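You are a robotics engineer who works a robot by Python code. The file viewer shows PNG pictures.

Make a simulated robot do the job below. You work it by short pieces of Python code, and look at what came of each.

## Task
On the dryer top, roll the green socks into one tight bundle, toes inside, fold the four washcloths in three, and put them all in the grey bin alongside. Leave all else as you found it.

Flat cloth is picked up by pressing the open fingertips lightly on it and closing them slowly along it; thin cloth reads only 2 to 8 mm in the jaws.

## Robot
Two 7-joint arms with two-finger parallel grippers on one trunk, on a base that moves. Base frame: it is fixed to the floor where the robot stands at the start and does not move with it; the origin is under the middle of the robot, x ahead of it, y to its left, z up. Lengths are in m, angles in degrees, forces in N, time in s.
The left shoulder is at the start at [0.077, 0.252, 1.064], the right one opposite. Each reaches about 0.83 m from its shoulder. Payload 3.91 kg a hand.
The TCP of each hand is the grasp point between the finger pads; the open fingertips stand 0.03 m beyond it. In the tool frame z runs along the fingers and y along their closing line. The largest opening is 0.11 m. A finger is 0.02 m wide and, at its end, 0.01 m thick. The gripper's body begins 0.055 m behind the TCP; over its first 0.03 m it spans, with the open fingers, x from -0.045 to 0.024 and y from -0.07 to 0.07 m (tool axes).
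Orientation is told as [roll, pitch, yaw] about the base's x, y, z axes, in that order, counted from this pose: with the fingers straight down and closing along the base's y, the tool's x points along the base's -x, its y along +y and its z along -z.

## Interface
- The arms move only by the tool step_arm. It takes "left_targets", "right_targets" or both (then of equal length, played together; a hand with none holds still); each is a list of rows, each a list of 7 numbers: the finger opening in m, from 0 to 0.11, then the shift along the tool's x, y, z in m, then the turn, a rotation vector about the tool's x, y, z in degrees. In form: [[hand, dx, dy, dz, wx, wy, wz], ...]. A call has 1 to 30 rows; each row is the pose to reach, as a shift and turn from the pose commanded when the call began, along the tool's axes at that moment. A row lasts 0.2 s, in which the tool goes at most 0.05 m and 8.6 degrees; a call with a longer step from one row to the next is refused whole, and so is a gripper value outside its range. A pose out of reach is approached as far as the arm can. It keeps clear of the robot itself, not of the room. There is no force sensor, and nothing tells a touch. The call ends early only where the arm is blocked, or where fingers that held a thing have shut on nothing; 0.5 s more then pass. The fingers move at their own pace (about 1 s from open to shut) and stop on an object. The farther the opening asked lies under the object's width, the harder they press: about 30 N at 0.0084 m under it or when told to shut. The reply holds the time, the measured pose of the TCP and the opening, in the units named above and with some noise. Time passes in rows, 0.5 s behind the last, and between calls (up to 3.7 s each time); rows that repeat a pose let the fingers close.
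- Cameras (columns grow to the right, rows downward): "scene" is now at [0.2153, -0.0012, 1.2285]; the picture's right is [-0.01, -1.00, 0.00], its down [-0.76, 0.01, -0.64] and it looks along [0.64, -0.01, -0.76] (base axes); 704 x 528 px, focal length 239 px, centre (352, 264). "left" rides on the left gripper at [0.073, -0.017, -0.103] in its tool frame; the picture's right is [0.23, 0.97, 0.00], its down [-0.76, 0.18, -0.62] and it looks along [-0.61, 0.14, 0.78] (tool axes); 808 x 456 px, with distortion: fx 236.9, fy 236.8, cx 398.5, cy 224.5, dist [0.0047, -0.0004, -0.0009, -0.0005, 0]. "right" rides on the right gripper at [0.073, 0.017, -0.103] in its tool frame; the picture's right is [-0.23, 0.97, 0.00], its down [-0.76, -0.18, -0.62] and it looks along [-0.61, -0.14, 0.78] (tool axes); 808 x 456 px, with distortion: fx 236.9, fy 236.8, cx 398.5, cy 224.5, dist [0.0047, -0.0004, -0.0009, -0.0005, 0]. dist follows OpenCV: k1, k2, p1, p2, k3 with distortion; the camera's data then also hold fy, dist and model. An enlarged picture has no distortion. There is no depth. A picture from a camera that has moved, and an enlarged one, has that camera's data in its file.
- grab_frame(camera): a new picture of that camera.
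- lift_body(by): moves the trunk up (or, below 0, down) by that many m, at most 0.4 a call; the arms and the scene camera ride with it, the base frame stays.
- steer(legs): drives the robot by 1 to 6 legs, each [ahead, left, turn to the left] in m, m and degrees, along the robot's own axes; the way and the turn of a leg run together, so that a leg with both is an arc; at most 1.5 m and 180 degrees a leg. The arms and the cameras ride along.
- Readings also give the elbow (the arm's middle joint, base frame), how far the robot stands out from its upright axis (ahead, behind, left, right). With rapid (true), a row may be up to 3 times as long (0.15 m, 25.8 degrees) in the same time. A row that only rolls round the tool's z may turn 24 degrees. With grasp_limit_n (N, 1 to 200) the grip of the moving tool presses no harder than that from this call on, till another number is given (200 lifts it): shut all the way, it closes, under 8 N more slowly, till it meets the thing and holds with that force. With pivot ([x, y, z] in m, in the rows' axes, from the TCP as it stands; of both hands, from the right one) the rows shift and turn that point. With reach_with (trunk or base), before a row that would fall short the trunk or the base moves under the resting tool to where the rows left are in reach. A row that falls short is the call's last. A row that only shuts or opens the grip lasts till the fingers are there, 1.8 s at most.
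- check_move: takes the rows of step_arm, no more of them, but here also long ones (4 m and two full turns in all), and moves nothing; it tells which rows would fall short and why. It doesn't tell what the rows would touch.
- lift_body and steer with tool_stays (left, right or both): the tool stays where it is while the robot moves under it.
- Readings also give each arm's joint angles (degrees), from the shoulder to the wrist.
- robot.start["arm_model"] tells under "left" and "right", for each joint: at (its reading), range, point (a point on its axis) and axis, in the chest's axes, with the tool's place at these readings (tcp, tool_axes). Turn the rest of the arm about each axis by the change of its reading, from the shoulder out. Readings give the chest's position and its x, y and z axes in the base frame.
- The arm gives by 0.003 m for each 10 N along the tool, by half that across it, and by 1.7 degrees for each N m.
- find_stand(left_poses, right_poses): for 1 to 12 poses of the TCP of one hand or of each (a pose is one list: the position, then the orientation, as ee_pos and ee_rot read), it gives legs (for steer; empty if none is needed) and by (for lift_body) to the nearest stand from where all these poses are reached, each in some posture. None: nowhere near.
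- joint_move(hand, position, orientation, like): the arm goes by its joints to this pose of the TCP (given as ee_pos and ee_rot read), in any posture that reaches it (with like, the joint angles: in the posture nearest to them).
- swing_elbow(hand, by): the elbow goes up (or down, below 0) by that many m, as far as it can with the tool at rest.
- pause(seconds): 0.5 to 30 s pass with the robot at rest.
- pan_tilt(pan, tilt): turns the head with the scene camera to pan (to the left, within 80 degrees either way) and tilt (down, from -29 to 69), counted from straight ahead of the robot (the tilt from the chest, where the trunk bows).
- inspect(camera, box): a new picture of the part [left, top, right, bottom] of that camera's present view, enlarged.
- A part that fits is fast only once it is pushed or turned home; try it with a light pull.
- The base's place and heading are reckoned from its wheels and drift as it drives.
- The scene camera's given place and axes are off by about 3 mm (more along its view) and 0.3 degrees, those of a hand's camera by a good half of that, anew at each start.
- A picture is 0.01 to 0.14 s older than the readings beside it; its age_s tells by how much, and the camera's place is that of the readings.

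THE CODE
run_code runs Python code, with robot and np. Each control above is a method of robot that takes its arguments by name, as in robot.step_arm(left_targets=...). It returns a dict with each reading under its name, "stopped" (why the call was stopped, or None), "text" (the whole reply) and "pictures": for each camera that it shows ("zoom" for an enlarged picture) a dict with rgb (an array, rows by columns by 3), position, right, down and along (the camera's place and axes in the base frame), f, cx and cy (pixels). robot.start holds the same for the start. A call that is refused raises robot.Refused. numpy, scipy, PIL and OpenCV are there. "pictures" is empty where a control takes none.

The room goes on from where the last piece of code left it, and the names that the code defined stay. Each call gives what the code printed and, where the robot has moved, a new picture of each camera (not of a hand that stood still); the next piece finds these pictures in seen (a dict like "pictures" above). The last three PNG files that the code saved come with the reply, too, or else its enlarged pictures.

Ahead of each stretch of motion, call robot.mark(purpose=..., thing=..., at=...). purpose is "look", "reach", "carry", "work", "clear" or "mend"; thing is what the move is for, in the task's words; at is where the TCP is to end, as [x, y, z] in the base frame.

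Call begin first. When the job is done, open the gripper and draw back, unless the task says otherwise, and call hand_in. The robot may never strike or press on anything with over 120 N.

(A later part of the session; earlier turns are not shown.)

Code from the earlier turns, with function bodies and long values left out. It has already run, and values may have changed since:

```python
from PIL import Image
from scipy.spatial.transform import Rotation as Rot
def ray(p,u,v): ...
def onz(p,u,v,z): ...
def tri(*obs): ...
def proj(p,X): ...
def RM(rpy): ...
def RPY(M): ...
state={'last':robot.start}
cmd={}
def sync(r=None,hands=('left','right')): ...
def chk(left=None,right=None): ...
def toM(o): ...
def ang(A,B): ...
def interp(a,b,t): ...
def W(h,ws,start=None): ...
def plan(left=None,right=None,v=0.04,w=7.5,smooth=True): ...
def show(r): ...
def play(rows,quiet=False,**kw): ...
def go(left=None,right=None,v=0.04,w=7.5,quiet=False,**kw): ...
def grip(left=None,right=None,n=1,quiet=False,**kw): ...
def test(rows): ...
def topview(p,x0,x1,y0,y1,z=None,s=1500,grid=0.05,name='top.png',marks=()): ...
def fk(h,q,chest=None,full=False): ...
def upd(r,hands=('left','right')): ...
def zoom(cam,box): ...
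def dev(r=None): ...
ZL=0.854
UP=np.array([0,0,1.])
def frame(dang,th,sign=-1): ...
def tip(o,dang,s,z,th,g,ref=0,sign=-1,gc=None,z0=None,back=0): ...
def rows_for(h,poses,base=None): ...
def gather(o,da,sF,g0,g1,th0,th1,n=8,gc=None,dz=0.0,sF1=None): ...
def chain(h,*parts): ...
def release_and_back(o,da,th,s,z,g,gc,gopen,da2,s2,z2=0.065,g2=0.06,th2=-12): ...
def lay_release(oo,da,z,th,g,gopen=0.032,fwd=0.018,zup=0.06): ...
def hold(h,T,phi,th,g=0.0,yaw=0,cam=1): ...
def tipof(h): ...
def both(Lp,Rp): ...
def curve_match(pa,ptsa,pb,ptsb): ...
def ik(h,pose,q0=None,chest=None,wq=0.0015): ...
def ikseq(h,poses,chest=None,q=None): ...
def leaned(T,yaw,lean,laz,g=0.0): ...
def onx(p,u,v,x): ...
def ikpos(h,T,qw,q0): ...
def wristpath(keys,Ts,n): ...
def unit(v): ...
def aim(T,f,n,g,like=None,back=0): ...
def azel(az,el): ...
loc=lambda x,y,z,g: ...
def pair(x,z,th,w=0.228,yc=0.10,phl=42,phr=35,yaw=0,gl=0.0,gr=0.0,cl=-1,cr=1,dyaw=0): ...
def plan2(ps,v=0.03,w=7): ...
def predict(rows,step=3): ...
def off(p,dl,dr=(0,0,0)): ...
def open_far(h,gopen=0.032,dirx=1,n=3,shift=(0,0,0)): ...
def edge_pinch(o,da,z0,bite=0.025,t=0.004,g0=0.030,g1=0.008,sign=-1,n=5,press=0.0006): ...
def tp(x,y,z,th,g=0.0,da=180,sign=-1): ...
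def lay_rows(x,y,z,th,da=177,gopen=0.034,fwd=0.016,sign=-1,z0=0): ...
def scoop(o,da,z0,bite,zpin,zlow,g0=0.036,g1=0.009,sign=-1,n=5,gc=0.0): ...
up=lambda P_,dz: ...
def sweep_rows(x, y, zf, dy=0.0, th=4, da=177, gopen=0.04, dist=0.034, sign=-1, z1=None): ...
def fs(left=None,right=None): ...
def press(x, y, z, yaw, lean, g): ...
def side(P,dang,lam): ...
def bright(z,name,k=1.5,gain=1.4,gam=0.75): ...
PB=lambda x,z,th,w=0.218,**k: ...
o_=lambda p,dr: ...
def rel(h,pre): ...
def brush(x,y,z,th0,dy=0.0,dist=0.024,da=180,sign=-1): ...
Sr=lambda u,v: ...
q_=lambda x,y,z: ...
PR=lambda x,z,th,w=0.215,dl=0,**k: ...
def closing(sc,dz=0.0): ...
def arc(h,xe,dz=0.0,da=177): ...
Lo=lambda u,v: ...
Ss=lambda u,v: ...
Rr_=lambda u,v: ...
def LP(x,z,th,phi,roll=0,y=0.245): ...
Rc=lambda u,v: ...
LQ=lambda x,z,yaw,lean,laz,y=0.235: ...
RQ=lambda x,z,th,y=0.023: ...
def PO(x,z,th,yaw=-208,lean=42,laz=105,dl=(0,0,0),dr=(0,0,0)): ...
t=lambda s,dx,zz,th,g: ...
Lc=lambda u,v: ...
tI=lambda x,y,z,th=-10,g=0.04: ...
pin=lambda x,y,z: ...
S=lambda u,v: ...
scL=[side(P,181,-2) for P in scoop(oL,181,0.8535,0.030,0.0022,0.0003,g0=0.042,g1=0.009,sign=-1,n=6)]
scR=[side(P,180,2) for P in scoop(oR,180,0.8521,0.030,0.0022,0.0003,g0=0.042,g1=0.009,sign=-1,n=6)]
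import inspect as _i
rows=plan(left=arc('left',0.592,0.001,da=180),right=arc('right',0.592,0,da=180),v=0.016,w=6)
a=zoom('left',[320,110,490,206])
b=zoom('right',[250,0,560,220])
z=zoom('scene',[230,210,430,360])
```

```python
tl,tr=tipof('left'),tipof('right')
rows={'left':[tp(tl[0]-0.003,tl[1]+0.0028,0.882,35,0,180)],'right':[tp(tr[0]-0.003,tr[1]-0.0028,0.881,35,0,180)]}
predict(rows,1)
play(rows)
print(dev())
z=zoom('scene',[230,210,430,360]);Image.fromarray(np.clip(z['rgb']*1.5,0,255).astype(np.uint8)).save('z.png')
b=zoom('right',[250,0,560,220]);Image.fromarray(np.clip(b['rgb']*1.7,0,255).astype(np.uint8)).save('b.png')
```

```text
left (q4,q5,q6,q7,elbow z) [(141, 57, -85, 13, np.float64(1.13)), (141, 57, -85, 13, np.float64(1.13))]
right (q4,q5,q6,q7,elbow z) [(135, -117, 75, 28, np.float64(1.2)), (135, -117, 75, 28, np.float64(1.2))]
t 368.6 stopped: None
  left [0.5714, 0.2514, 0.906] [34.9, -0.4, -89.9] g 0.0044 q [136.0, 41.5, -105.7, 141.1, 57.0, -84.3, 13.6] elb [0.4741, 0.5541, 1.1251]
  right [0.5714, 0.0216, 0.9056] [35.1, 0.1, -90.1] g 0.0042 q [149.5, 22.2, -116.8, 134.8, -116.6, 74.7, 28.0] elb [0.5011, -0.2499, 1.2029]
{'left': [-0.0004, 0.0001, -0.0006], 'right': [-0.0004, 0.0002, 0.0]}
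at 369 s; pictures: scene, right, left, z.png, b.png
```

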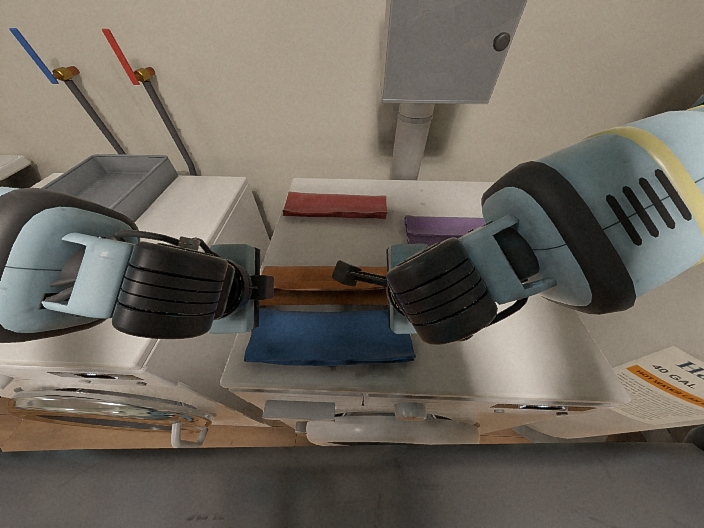

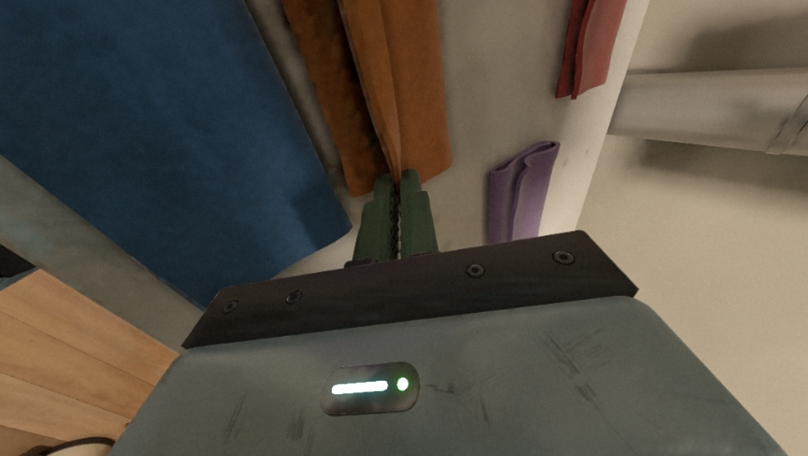

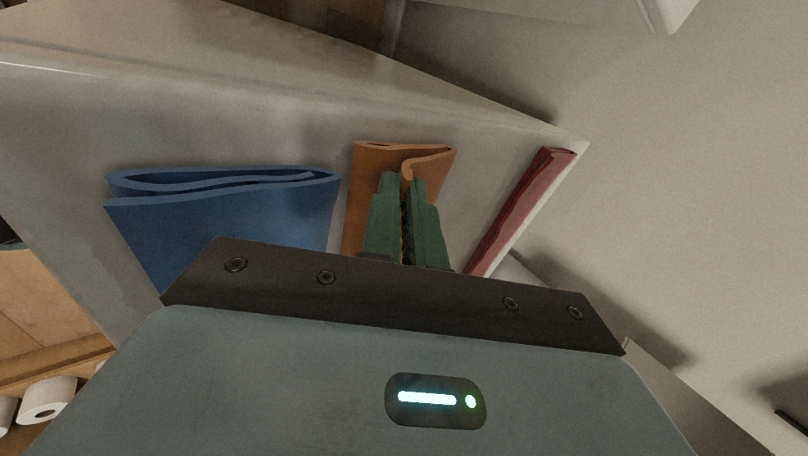

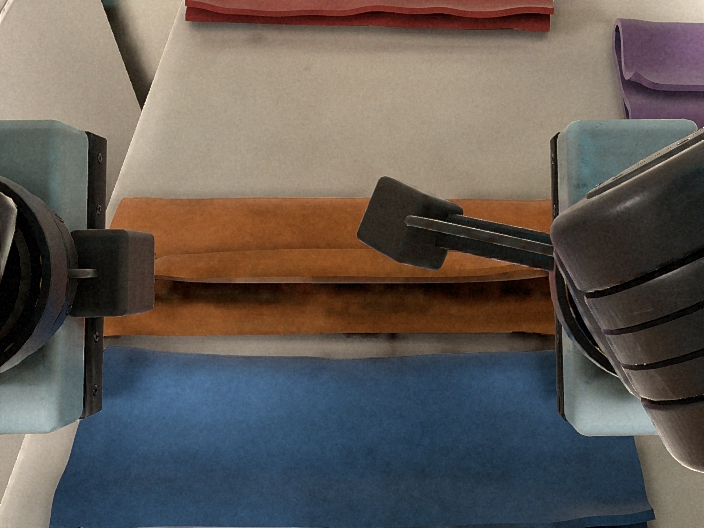

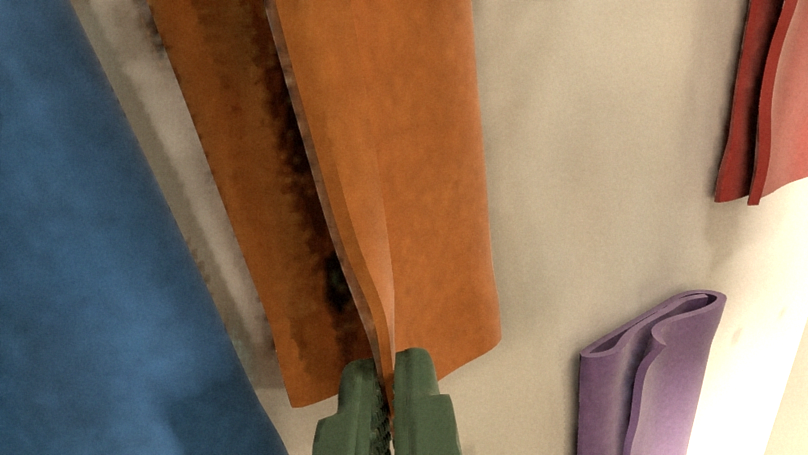

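```python
tl,tr=tipof('left'),tipof('right')
bl=brush(tl[0],tl[1],0.881,34,-0.012,da=180);br=brush(tr[0],tr[1],0.880,34,0.014,da=180)
for b_ in (bl,br): b_.insert(4,interp(b_[3],b_[4],0.5))
rows={'left':bl,'right':br}
predict(rows,2)
for h in rows:
    pr=cmd[h];o=[]
    for P_ in rows[h]: o.append((round(np.linalg.norm(P_[0]-pr[0]),3),round(ang(P_[1],pr[1]),1)));pr=P_
    print(o)
```

```text
left (q4,q5,q6,q7,elbow z) [(133, 76, -82, 3, np.float64(1.13)), (122, 95, -85, -8, np.float64(1.12)), (122, 96, -85, -7, np.float64(1.12)), (125, 96, -85, -4, np.float64(1.12)), (125, 102, -88, -5, np.float64(1.14)), (125, 102, -88, -5, np.float64(1.14))]
right (q4,q5,q6,q7,elbow z) [(128, -98, 71, 12, np.float64(1.19)), (117, -79, 75, -3, np.float64(1.17)), (117, -78, 75, -2, np.float64(1.17)), (120, -78, 75, 1, np.float64(1.17)), (119, -73, 78, -1, np.float64(1.19)), (119, -73, 78, -1, np.float64(1.19))]
[(np.float64(0.003), np.float64(7.0)), (np.float64(0.002), np.float64(8.0)), (np.float64(0.004), np.float64(7.0)), (np.float64(0.005), np.float64(10.0)), (np.float64(0.004), np.float64(0.5)), (np.float64(0.004), np.float64(0.5)), (np.float64(0.007), np.float64(0.0)), (np.float64(0.008), np.float64(0.0)), (np.float64(0.015), np.float64(0.0)), (np.float64(0.026), np.float64(0.0))]
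[(np.float64(0.003), np.float64(7.0)), (np.float64(0.002), np.float64(8.0)), (np.float64(0.005), np.float64(7.0)), (np.float64(0.005), np.float64(10.0)), (np.float64(0.004), np.float64(0.5)), (np.float64(0.004), np.float64(0.5)), (np.float64(0.007), np.float64(0.0)), (np.float64(0.008), np.float64(0.0)), (np.float64(0.015), np.float64(0.0)), (np.float64(0.026), np.float64(0.0))]
at 369 s; pictures: none, as the robot has not moved
```

```python
bl=brush(tl[0],tl[1],0.881,34,-0.012,da=180);br=brush(tr[0],tr[1],0.880,34,0.014,da=180)
for b_ in (bl,br): b_.insert(3,interp(b_[2],b_[3],0.5))
robot.mark(purpose='clear',thing='orange washcloth',at=bl[-1][0].round(3).tolist())
play({'left':bl,'right':br})
z=zoom('scene',[230,210,430,360]);Image.fromarray(np.clip(z['rgb']*1.5,0,255).astype(np.uint8)).save('z.png')
```

```text
t 371.0 stopped: None
  left [0.5398, 0.2395, 0.9494] [2.2, 0.3, -90.2] g 0.04 q [140.7, 39.1, -96.8, 125.3, 102.6, -85.9, -5.3] elb [0.475, 0.542, 1.153]
  right [0.5401, 0.0357, 0.9485] [2.0, 0.3, -90.0] g 0.0402 q [149.8, 25.0, -106.3, 119.1, -71.3, 74.8, -1.7] elb [0.4938, -0.2639, 1.207]
at 371 s; pictures: scene, right, left, z.png
```

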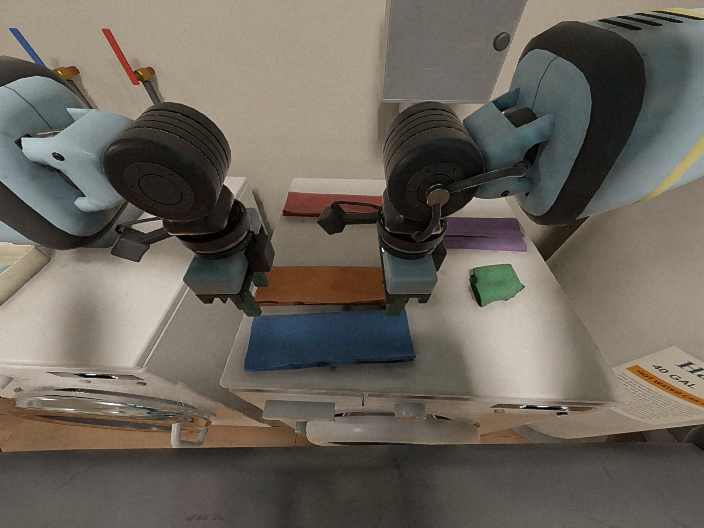

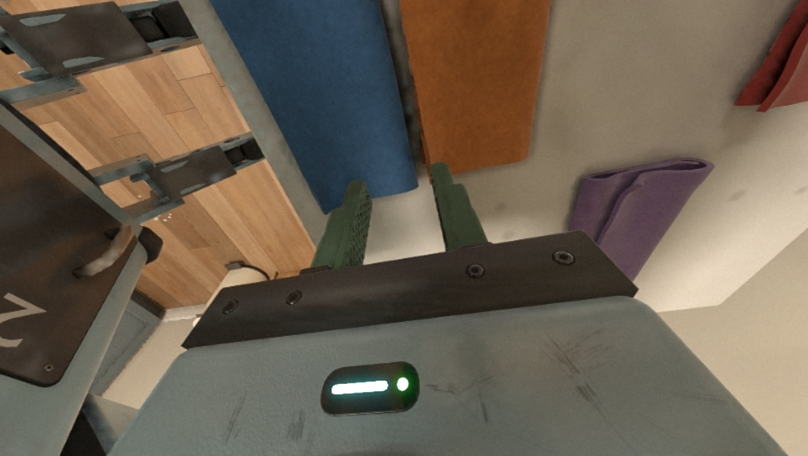

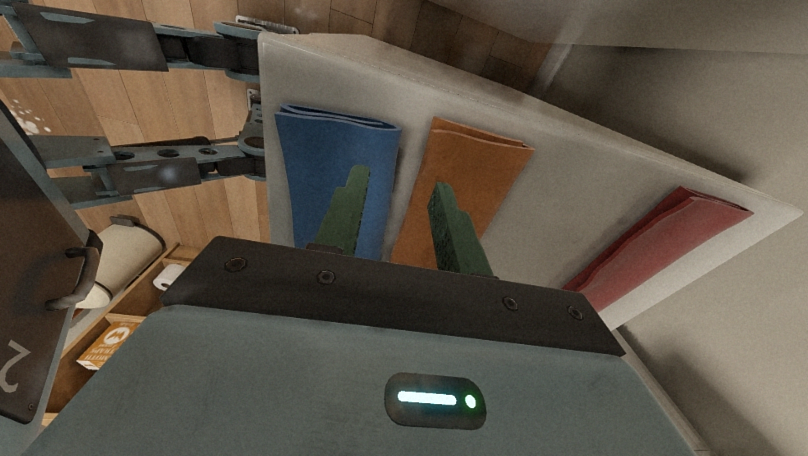

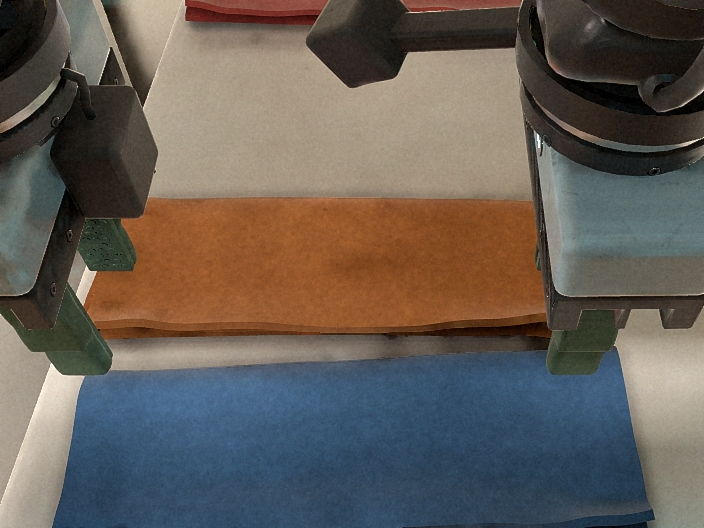

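```python
_=topview(seen['scene'],0.40,1.05,-0.32,0.45,z=0.866,s=1300)
```

```text
at 371 s; pictures: top.png
```

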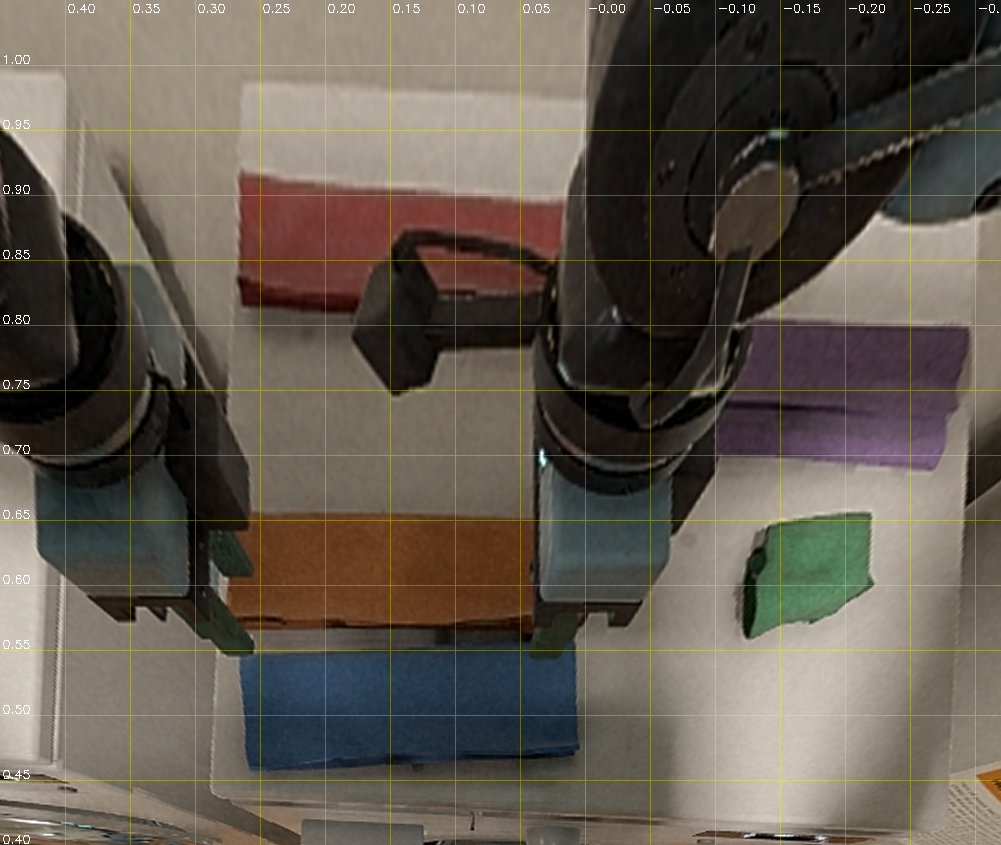

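```python
pl=robot.grab_frame(camera='left')['pictures']['left']
_=topview(pl,0.42,0.95,0.15,0.45,z=0.854,s=2000,name='t1.png')
_=topview(pl,0.42,0.95,0.15,0.45,z=0.866,s=2000,name='t2.png')
a=np.array(Image.open('t1.png'));b=np.array(Image.open('t2.png'))
Image.fromarray(np.clip(np.concatenate([a,b],1)*1.3,0,255).astype(np.uint8)).save('t.png')
import os;os.remove('t1.png');os.remove('t2.png')
def reach(h,P,base,q0=None):
    cp=np.array(state['last']['chest position'])+np.array([base[0]-state['last']['robot x, y, heading'][0],base[1]-state['last']['robot x, y, heading'][1],0])
    q,e,a,el=ik(h,P,q0,(cp,np.array(state['last']['chest axes']).T));return q,round(e,4),round(a,1),el.round(2)
for base in [(0.165,0.33),(0.165,0.28)]:
    print(base)
    for nm,P in [('blue',tip((0.50,0.29),90,0,0.005,35,0.01,1,sign=1,z0=ZL)),('orange',tip((0.61,0.285),90,0,0.005,35,0.01,1,sign=1,z0=ZL)),('purple',tip((0.73,0.28),90,0,0.005,35,0.01,1,sign=1,z0=ZL)),
      ('red',side(tip((0.865,0.27),90,0,0.005,35,0.01,1,sign=1,z0=ZL),90,15)),
      ('hiL',tp(0.985,0.765,1.095,65)),('hiR',tp(0.985,0.665,1.095,65)),('mid',tp(0.89,0.765,1.01,45)),('loL',tp(0.775,0.765,0.875,10)),('loR',tp(0.775,0.665,0.875,10))]:
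        q,e,a,el=reach('left',P,base);print(nm,RPY(P[1]).round(),q.round(),e,a,el)
```

```text
(0.165, 0.33)
blue [-35.   0.  -0.] [109.  28. -83. 133.  74. -64. 104.] 0.0 0.0 [0.54 0.72 1.  ]
orange [-35.   0.  -0.] [121.  27. -94. 111.  92. -52.  83.] 0.0 0.0 [0.55 0.71 1.06]
purple [-35.   0.  -0.] [124.  18. -97.  82. 111. -53.  56.] 0.0 0.0 [0.57 0.66 1.07]
red [-35. -15.  -0.] [120.   5. -92.  48. 109. -54.  32.] 0.0 0.0 [0.57 0.58 1.05]
hiL [ 65.   0. -90.] [ 139.   46. -100.   59.   79.  -36.  -68.] 0.0 0.0 [0.48 0.8  1.14]
hiR [ 65.   0. -90.] [ 142.   40. -104.   68.   65.  -39.  -45.] 0.0 0.0 [0.5  0.78 1.16]
mid [ 45.   0. -90.] [ 140.   57. -100.   78.   81.  -55.  -64.] 0.0 0.0 [0.44 0.85 1.13]
loL [ 10.   0. -90.] [ 133.   58. -103.   80.   93.  -78.  -68.] 0.0 0.0 [0.44 0.85 1.1 ]
loR [ 10.   0. -90.] [ 134.   50. -103.   88.   92.  -78.  -53.] 0.0 0.0 [0.47 0.82 1.11]
(0.165, 0.28)
blue [-35.   0.  -0.] [112.  39. -86. 138.  78. -59.  99.] 0.0 0.0 [0.51 0.72 1.02]
orange [-35.   0.  -0.] [123.  36. -96. 116.  96. -50.  77.] 0.0 0.0 [0.53 0.7  1.07]
purple [-35.   0.  -0.] [124.  26. -97.  86. 113. -54.  53.] 0.0 0.0 [0.55 0.65 1.08]
red [-35. -15.  -0.] [120.  12. -92.  55. 110. -54.  31.] 0.0 0.0 [0.57 0.58 1.05]
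hiL [ 65.   0. -90.] [136.  47. -94.  50.  88. -36. -84.] 0.0 0.0 [0.48 0.75 1.13]
hiR [ 65.   0. -90.] [ 141.   43. -103.   64.   71.  -37.  -56.] 0.0 0.0 [0.49 0.74 1.15]
mid [ 45.   0. -90.] [138.  59. -98.  72.  85. -54. -75.] 0.0 0.0 [0.43 0.8  1.12]
loL [ 10.   0. -90.] [ 133.   60. -103.   74.   94.  -79.  -77.] 0.0 0.0 [0.43 0.81 1.1 ]
loR [ 10.   0. -90.] [ 134.   54. -103.   85.   92.  -78.  -60.] 0.0 0.0 [0.45 0.79 1.1 ]
at 371 s; pictures: t.png
```

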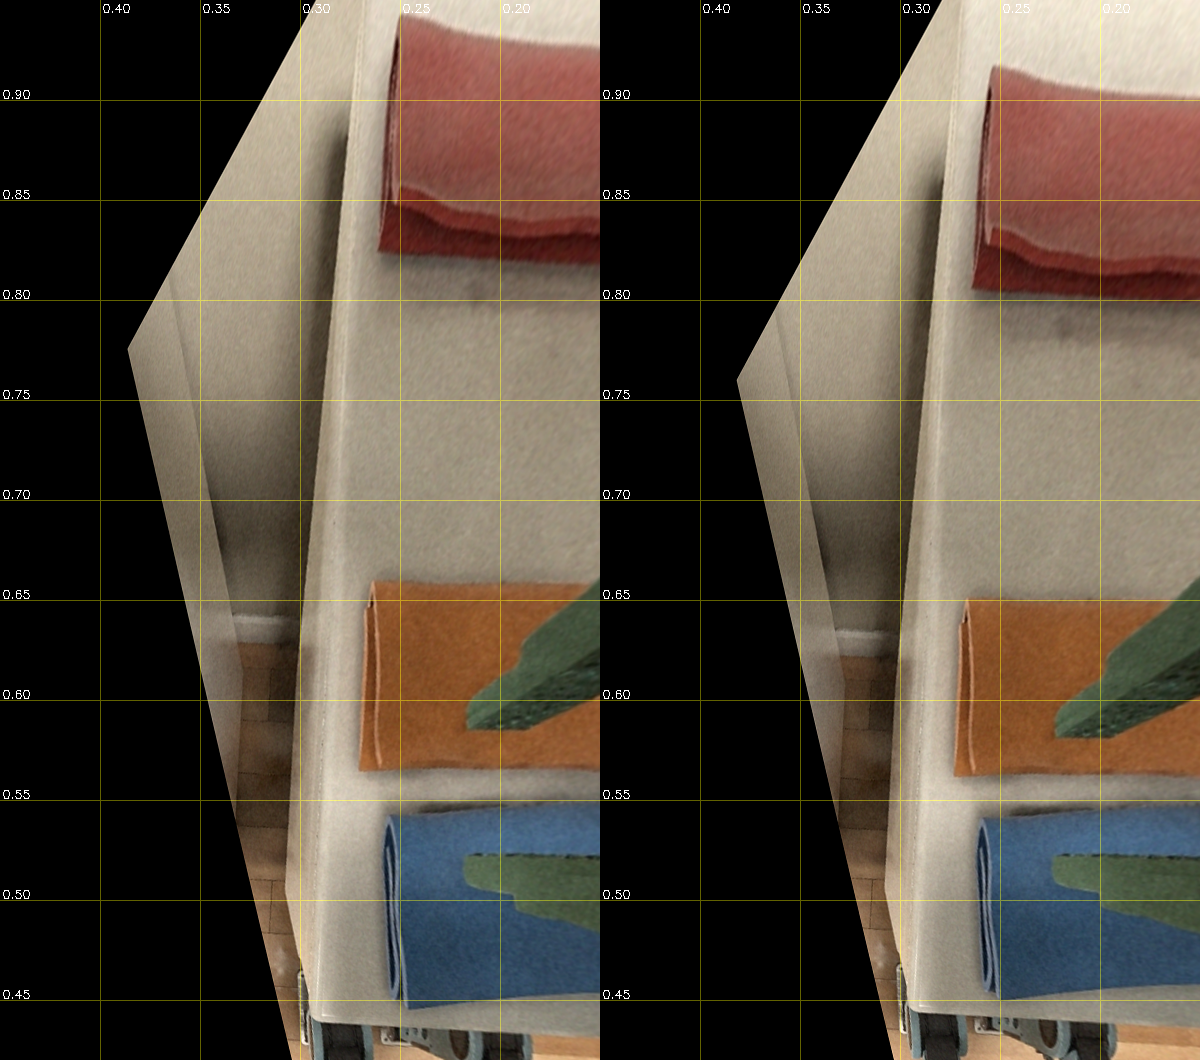

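```python
V0=zoom('scene',[0,0,264,198]);Image.fromarray(V0['rgb']).save('v0.png')
print(V0['position'])
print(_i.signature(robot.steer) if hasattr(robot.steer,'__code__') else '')
```

```text
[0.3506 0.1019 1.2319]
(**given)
at 371 s; pictures: v0.png
```

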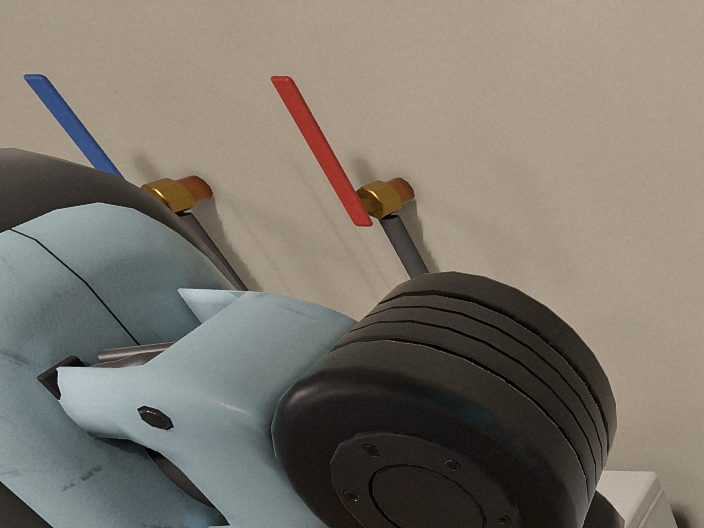

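```python
robot.mark(purpose='reach',thing='folded washcloths (stand between dryer and bin)',at=cmd['left'][0].round(3).tolist())
r=upd(robot.steer(legs=[[0.025,0.218,0]],tool_stays='both'))
print(r['chest position'])
```

```text
t 376.1 stopped: None
  left [0.5416, 0.2453, 0.9487] [1.9, -0.1, -90.0] g 0.04 q [140.4, 0.5, -94.3, 101.4, 105.4, -82.7, 9.1] elb [0.554, 0.5521, 1.17]
  right [0.5417, 0.0409, 0.9482] [1.9, 0.1, -89.8] g 0.0402 q [156.6, 67.4, -113.7, 133.9, -76.5, 86.5, -26.4] elb [0.373, -0.2219, 1.1442]
base [0.1635, 0.325, 0.3] out [0.46, 0.31, 0.31, 0.62]
[0.2216, 0.3259, 1.0772]
at 376 s; pictures: scene, right, left
```

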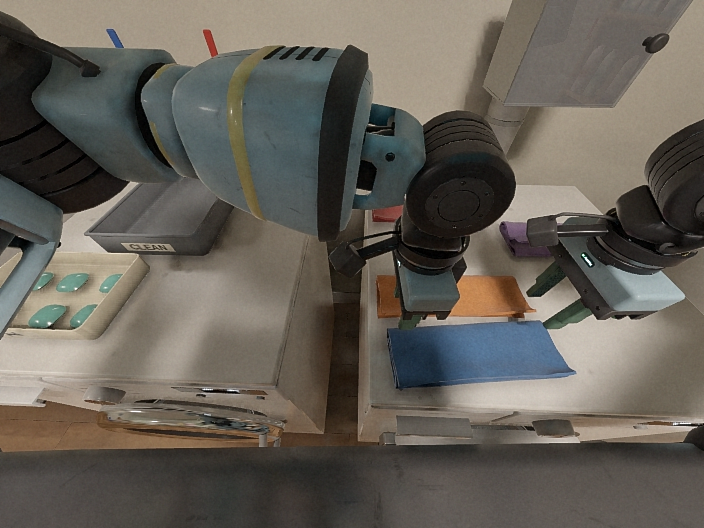

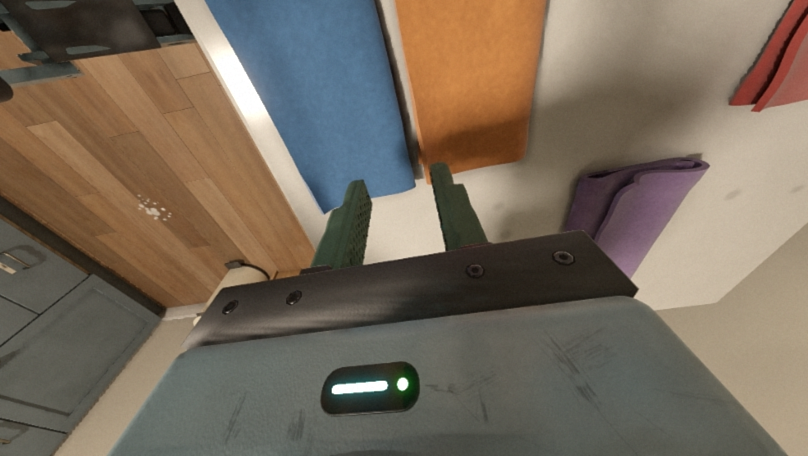

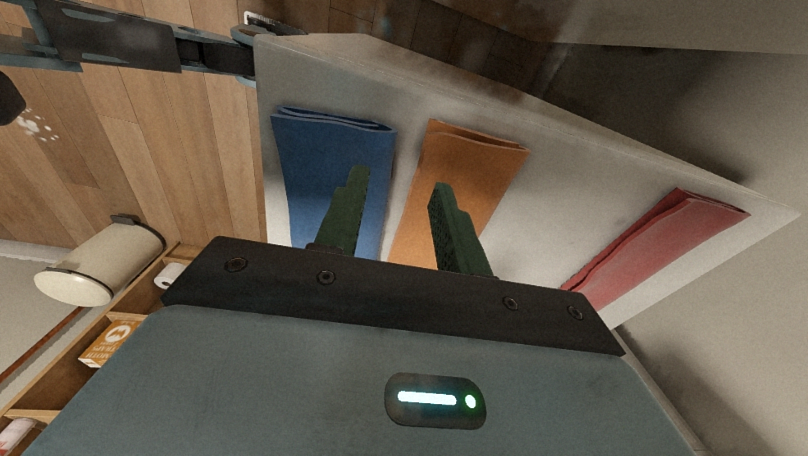

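```python
V1=zoom('scene',[60,0,280,165]);Image.fromarray(V1['rgb']).save('v1.png')
s=seen['scene']
print(tri((V0,35,76),(s,111,30)),tri((V0,281,78),(s,207,30)))
B1=zoom('scene',[70,150,250,285]);Image.fromarray(np.clip(B1['rgb']*1.5,0,255).astype(np.uint8)).save('b1.png')
pl=seen['left']
_=topview(pl,0.42,0.95,0.15,0.35,z=0.854,s=2000,name='t1.png')
_=topview(pl,0.42,0.95,0.15,0.35,z=0.866,s=2000,name='t2.png')
a=np.array(Image.open('t1.png'));b=np.array(Image.open('t2.png'))
Image.fromarray(np.clip(np.concatenate([a,b],1)*1.3,0,255).astype(np.uint8)).save('t.png')
os.remove('t1.png');os.remove('t2.png')
```

```text
(array([1.0786, 0.8212, 1.1649]), [0.0004351153860581494, 0.000435115386057811]) (array([1.0648, 0.6156, 1.1653]), [0.00012570089766002446, 0.00012570089765966217])
at 376 s; pictures: v1.png, b1.png, t.png
```

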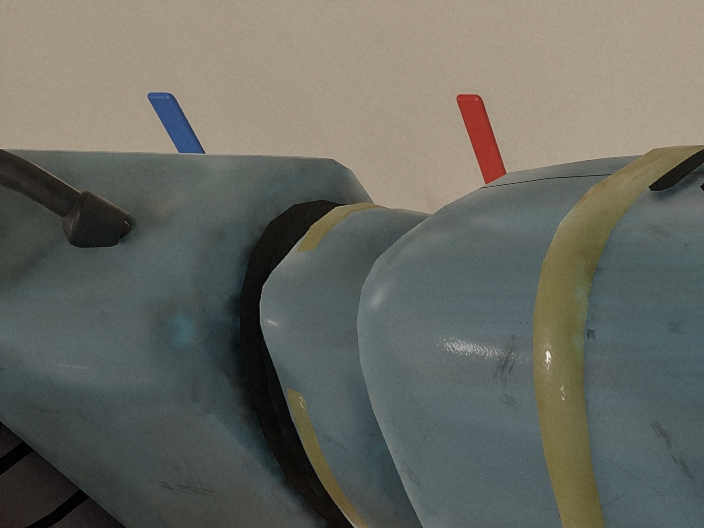

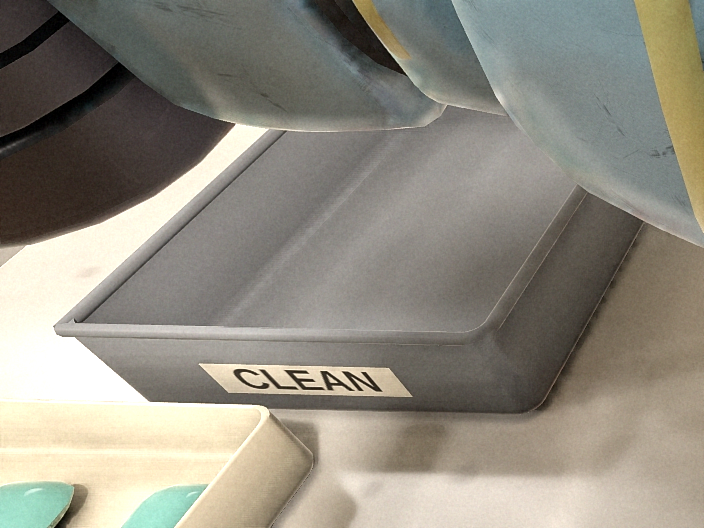

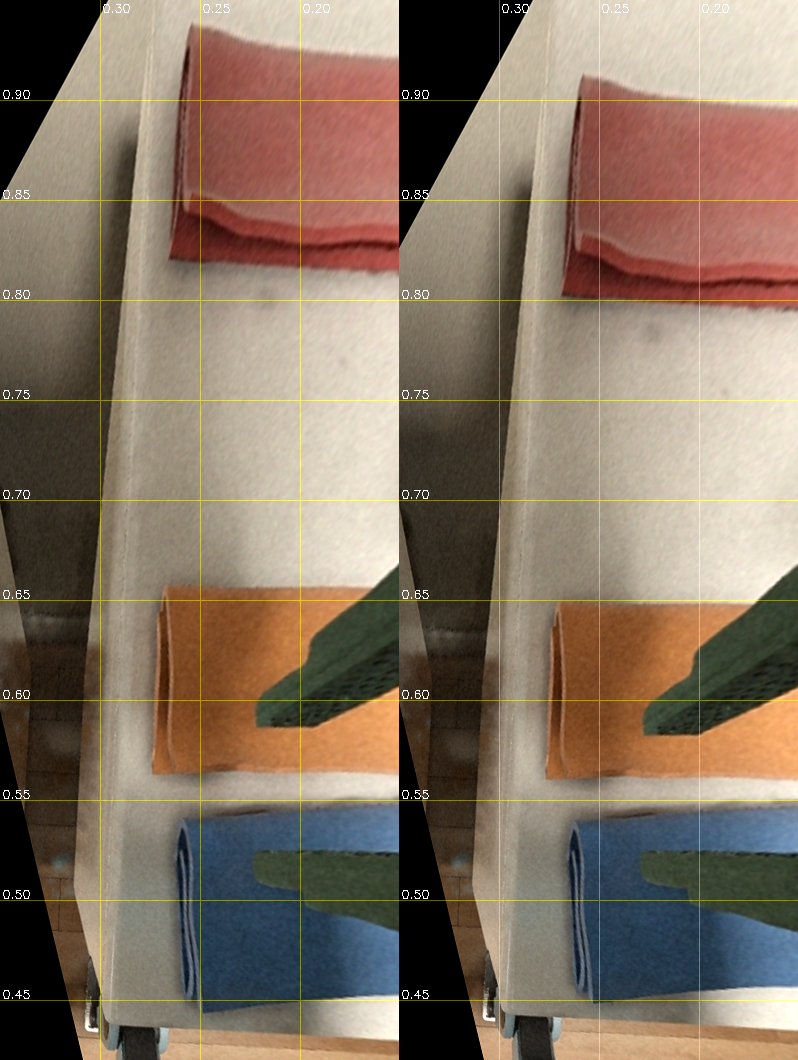

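```python
for nm,uv,z_ in [('rimNL',(54,326),0.914),('rimNR',(492,334),0.914),('inNL',(76,320),0.916),('inNR',(478,328),0.916),('inL far',(283,131),0.916),('inR far',(577,188),0.916),('baseNL',(150,401),0.856),('baseNR',(540,411),0.856),('baseR far',(640,225),0.856),('floorL',(228,322),0.86),('floorL far',(398,137),0.86)]:
    print(nm,onz(B1,*uv,z_).round(3))
def dragclamp(x,yp,ye,lam=0,z=0.864,g0=0.08,g1=0.048):
    t=lambda y,zz,g,gc=None: side(tip((x,y),90,0,zz,35,g,-1,sign=-1,gc=gc,z0=0),90,0) if lam==0 else sidep(tip((x,y),90,0,zz,35,g,-1,sign=-1,gc=gc,z0=0),(x,y,zz),lam)
    pre=t(yp,z+0.035,g0);dn=t(yp,z,g0)
    n=max(2,int(np.ceil((ye-yp)/0.011)))
    dr=[t(yp+(ye-yp)*k/n,z,g0+(g1-g0)*k/n) for k in range(1,n+1)]
    cl=[t(ye,z,g) for g in (0.038,0.028,0.019)]+[t(ye,z+0.001,0.013,0.0)]*2
    return pre,dn,dr,cl
def sidep(P,piv,lam):
    Rm=Rot.from_rotvec(np.array([0,-1,0])*np.radians(lam)).as_matrix();piv=np.array(piv)
    return (piv+Rm@(P[0]-piv)+UP*0.004*abs(np.sin(np.radians(lam))),Rm@P[1],P[2])
pre,dn,dr,cl=dragclamp(0.606,0.243,0.290)
print(RPY(pre[1]),pre[0],dn[0],dr[-1][0],cl[-1][0])
rows=chain('left',([pre],0.04,8.2));print(len(rows['left']));predict(rows,2)
for P_ in rows['left'][::2]:
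    f=P_[1][:,2];n=P_[1][:,1];T=P_[0]+0.03*f
    print((T+n*P_[2]/2).round(3),(T-n*P_[2]/2).round(3))
```

```text
rimNL [0.728 0.843 0.914]
rimNR [0.72  0.623 0.914]
inNL [0.73  0.832 0.916]
inNR [0.722 0.63  0.916]
inL far [0.902 0.824 0.916]
inR far [0.839 0.622 0.916]
baseNL [0.731 0.843 0.856]
baseNR [0.721 0.627 0.856]
baseR far [0.885 0.623 0.856]
floorL [0.79  0.832 0.86 ]
floorL far [0.986 0.826 0.86 ]
[ 35.   0. 180.] [0.606  0.293  0.9006] [0.606  0.293  0.8656] [0.606  0.3269 0.8748] [0.606  0.3125 0.8858]
12
left (q4,q5,q6,q7,elbow z) [(107, 99, -78, -3, np.float64(1.16)), (111, 93, -73, -17, np.float64(1.15)), (114, 88, -67, -33, np.float64(1.13)), (115, 86, -61, -51, np.float64(1.11)), (115, 88, -56, -72, np.float64(1.09)), (112, 93, -53, -97, np.float64(1.07)), (112, 93, -53, -97, np.float64(1.07))]
[0.57  0.245 0.916] [0.528 0.251 0.913]
[0.584 0.244 0.911] [0.538 0.262 0.903]
[0.595 0.242 0.907] [0.55  0.274 0.892]
[0.602 0.24  0.904] [0.564 0.285 0.881]
[0.606 0.239 0.902] [0.58  0.296 0.87 ]
[0.607 0.241 0.9  ] [0.597 0.305 0.859]
at 376 s; pictures: none, as the robot has not moved
```

```python
pre=up(dn,0.05)
rows=chain('left',([pre],0.04,8.2),([up(dn,0.02)],0.03,8))
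robot.mark(purpose='reach',thing='folded orange washcloth',at=dn[0].round(3).tolist())
play(rows)
a=zoom('left',[250,60,600,280]);Image.fromarray(np.clip(a['rgb']*1.3,0,255).astype(np.uint8)).save('a.png')
```

```text
t 379.1 stopped: None
  left [0.6061, 0.2932, 0.8859] [35.0, 0.2, 179.8] g 0.0802 q [119.4, 27.1, -91.9, 111.7, 90.6, -53.2, -97.1] elb [0.546, 0.7052, 1.054]
  right [0.5419, 0.0416, 0.9485] [1.9, 0.1, -89.7] g 0.0402 q [156.3, 67.3, -113.9, 134.0, -76.8, 86.3, -26.4] elb [0.3742, -0.2221, 1.1461]
at 379 s; pictures: scene, left, a.png
```

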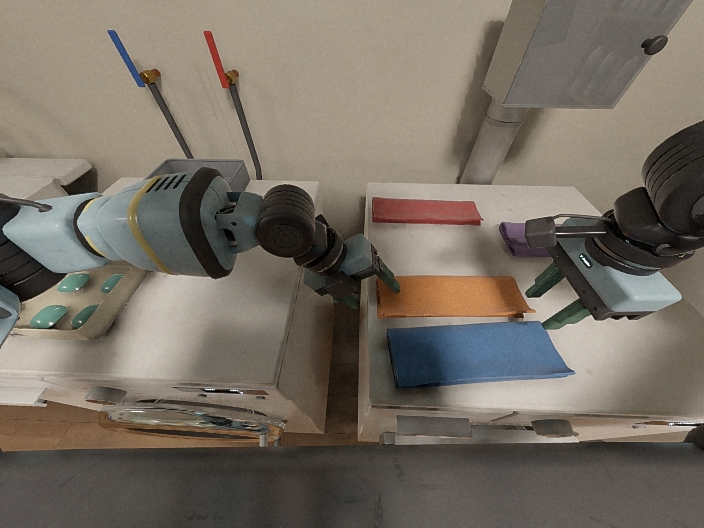

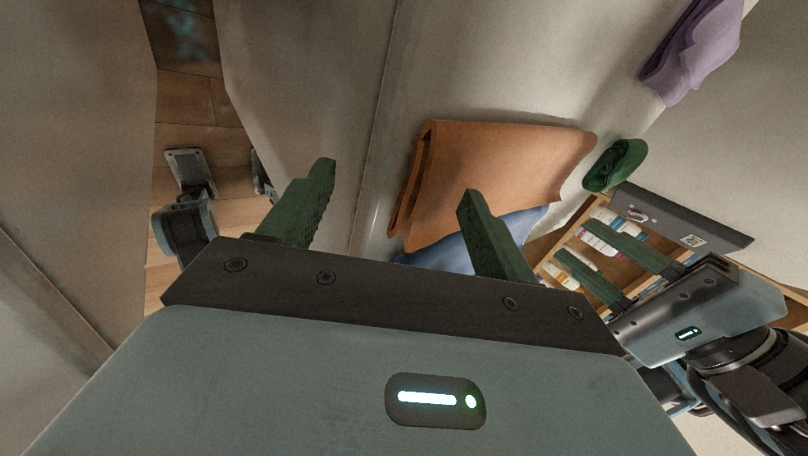

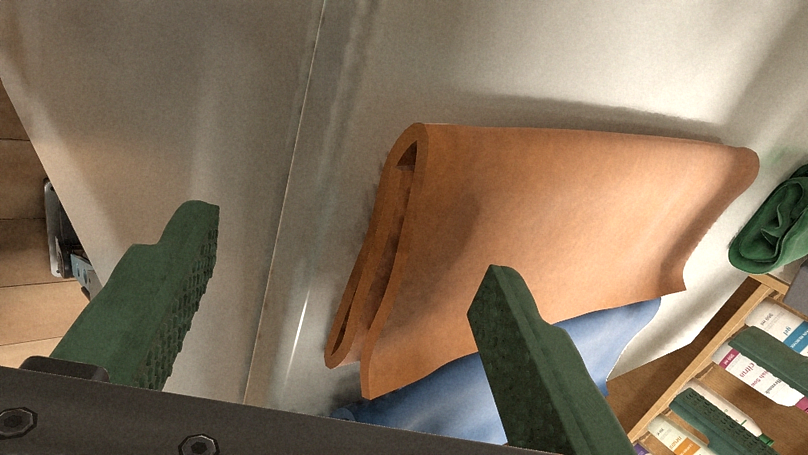

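```python
play({'left':[up(dn,0.008),up(dn,0.002),dn]});print(dev())
a=zoom('left',[250,60,600,280]);Image.fromarray(np.clip(a['rgb']*1.3,0,255).astype(np.uint8)).save('a.png')
```

```text
t 380.0 stopped: None
  left [0.6063, 0.2932, 0.867] [35.1, 0.2, 180.0] g 0.0804 q [117.3, 27.1, -93.0, 111.2, 88.4, -51.8, -97.4] elb [0.5459, 0.7039, 1.042]
  right [0.5418, 0.0416, 0.9486] [1.9, 0.1, -89.7] g 0.0402 q [156.3, 67.3, -113.9, 134.0, -76.8, 86.3, -26.4] elb [0.3742, -0.2221, 1.1461]
{'left': [0.0003, 0.0002, 0.0014], 'right': [0.0001, 0.0007, 0.0004]}
at 380 s; pictures: scene, left, a.png
```

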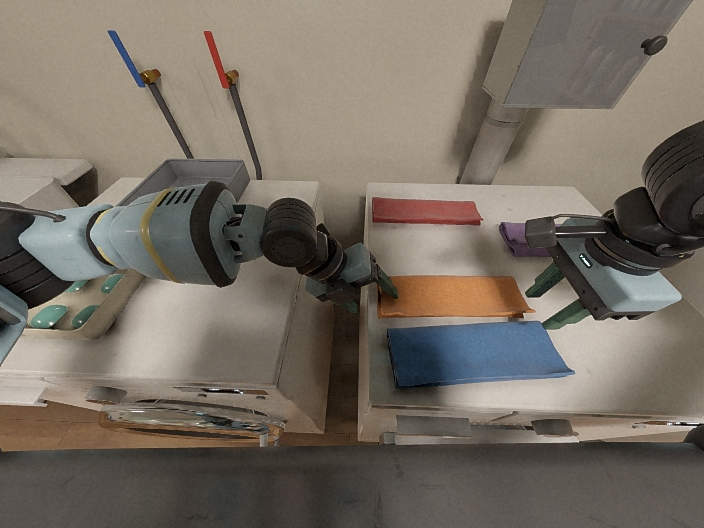

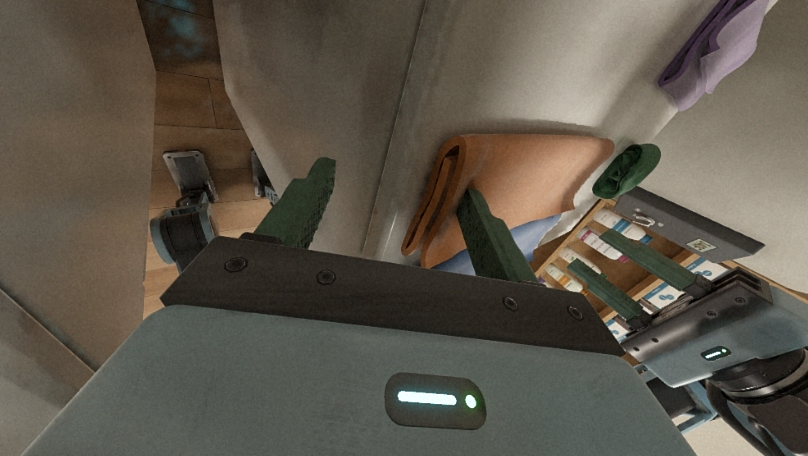

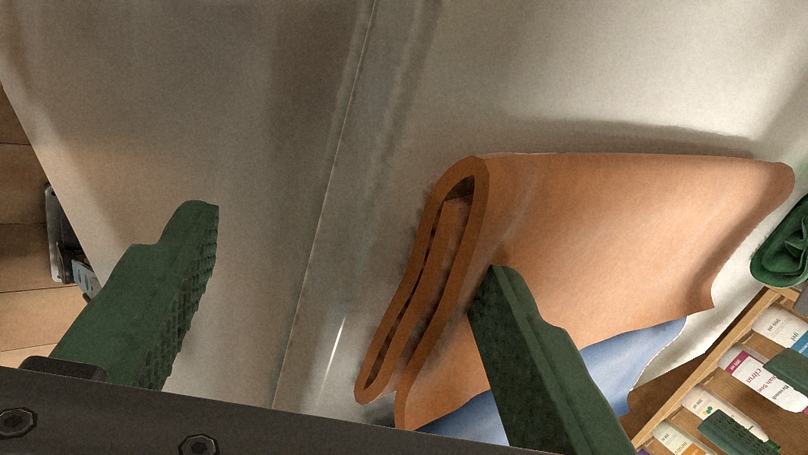

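```python
robot.mark(purpose='reach',thing='folded orange washcloth (slide its end over the edge)',at=dr[-1][0].round(3).tolist())
play({'left':dr});print(dev())
a=zoom('left',[250,60,600,280]);Image.fromarray(np.clip(a['rgb']*1.3,0,255).astype(np.uint8)).save('a.png')
z=zoom('scene',[320,240,540,360]);Image.fromarray(np.clip(z['rgb']*1.3,0,255).astype(np.uint8)).save('z.png')
```

```text
t 381.4 stopped: None
  left [0.6061, 0.3273, 0.8754] [35.0, 0.1, -180.0] g 0.048 q [119.2, 32.9, -93.0, 114.8, 91.7, -52.3, -100.4] elb [0.532, 0.7352, 1.05]
  right [0.5419, 0.0416, 0.9487] [1.9, 0.1, -89.8] g 0.0402 q [156.7, 67.4, -113.6, 133.9, -76.4, 86.6, -26.4] elb [0.374, -0.2221, 1.1439]
{'left': [0.0001, 0.0004, 0.0006], 'right': [0.0002, 0.0007, 0.0005]}
at 382 s; pictures: scene, left, a.png, z.png
```

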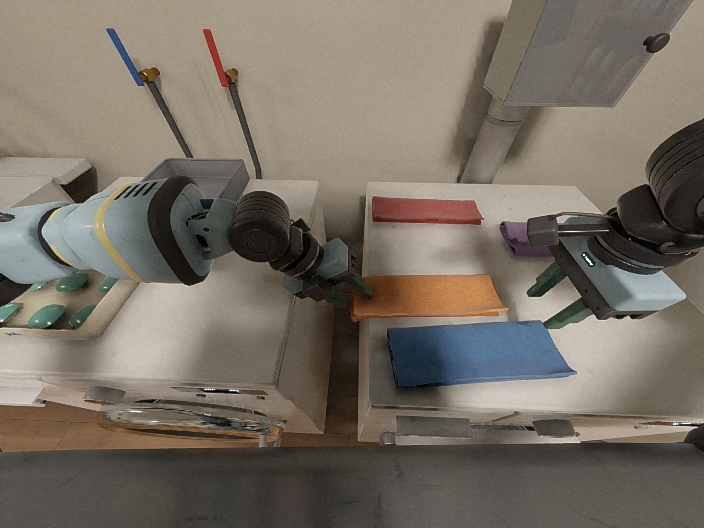

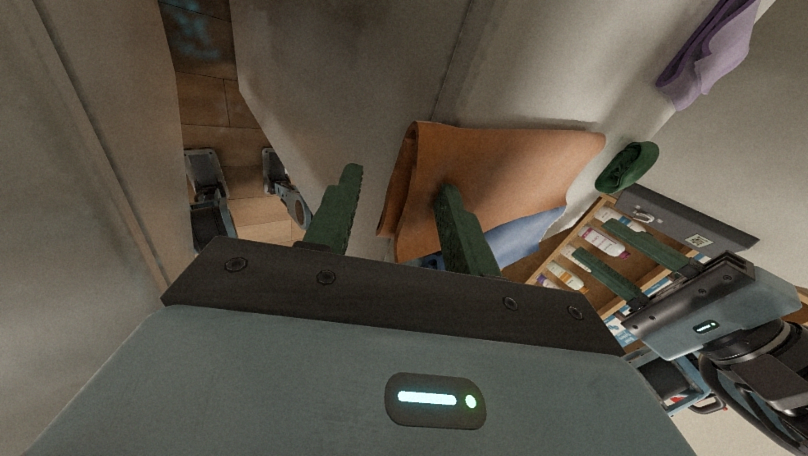

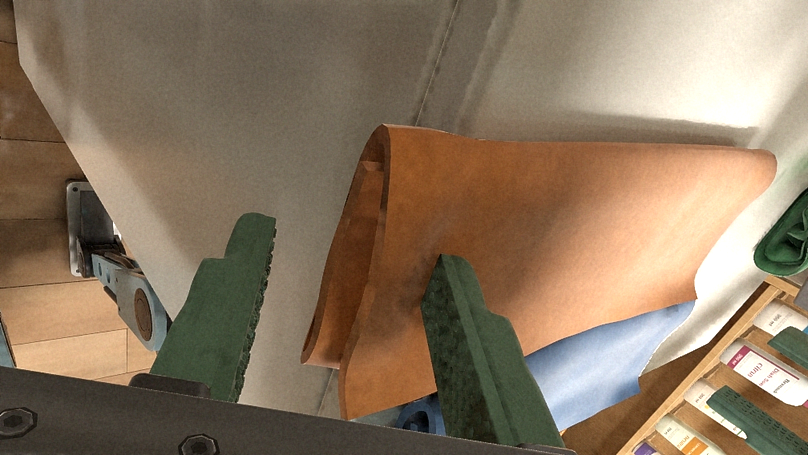

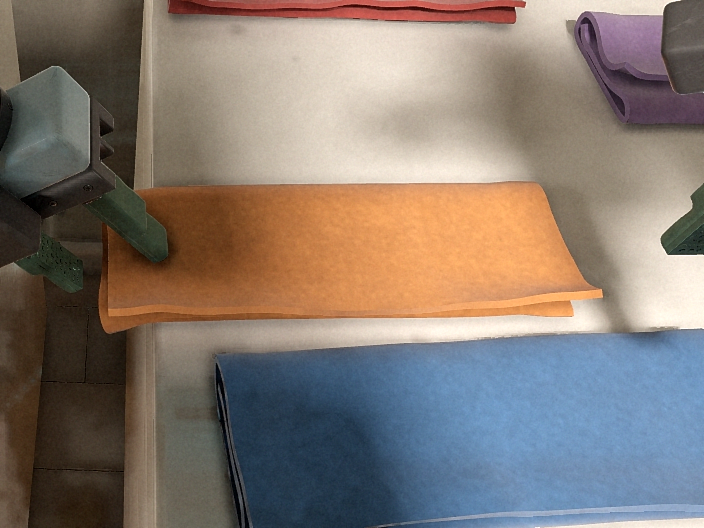

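```python
play({'left':cl},grasp_limit_n=20);print(dev())
a=zoom('left',[280,90,540,250]);Image.fromarray(np.clip(a['rgb']*1.3,0,255).astype(np.uint8)).save('a.png')
z=zoom('scene',[310,250,430,340]);Image.fromarray(np.clip(z['rgb']*1.3,0,255).astype(np.uint8)).save('z.png')
```

```text
t 383.0 stopped: None
  left [0.6064, 0.3133, 0.8868] [35.2, 0.2, -180.0] g 0.0096 q [120.0, 30.7, -92.0, 113.7, 92.2, -53.1, -98.8] elb [0.5379, 0.724, 1.0551]
  right [0.5418, 0.0417, 0.9486] [1.9, 0.1, -89.7] g 0.0402 q [156.7, 67.3, -113.6, 133.9, -76.4, 86.6, -26.4] elb [0.374, -0.2221, 1.1439]
{'left': [0.0004, 0.0008, 0.001], 'right': [0.0001, 0.0008, 0.0004]}
at 383 s; pictures: scene, left, a.png, z.png
```

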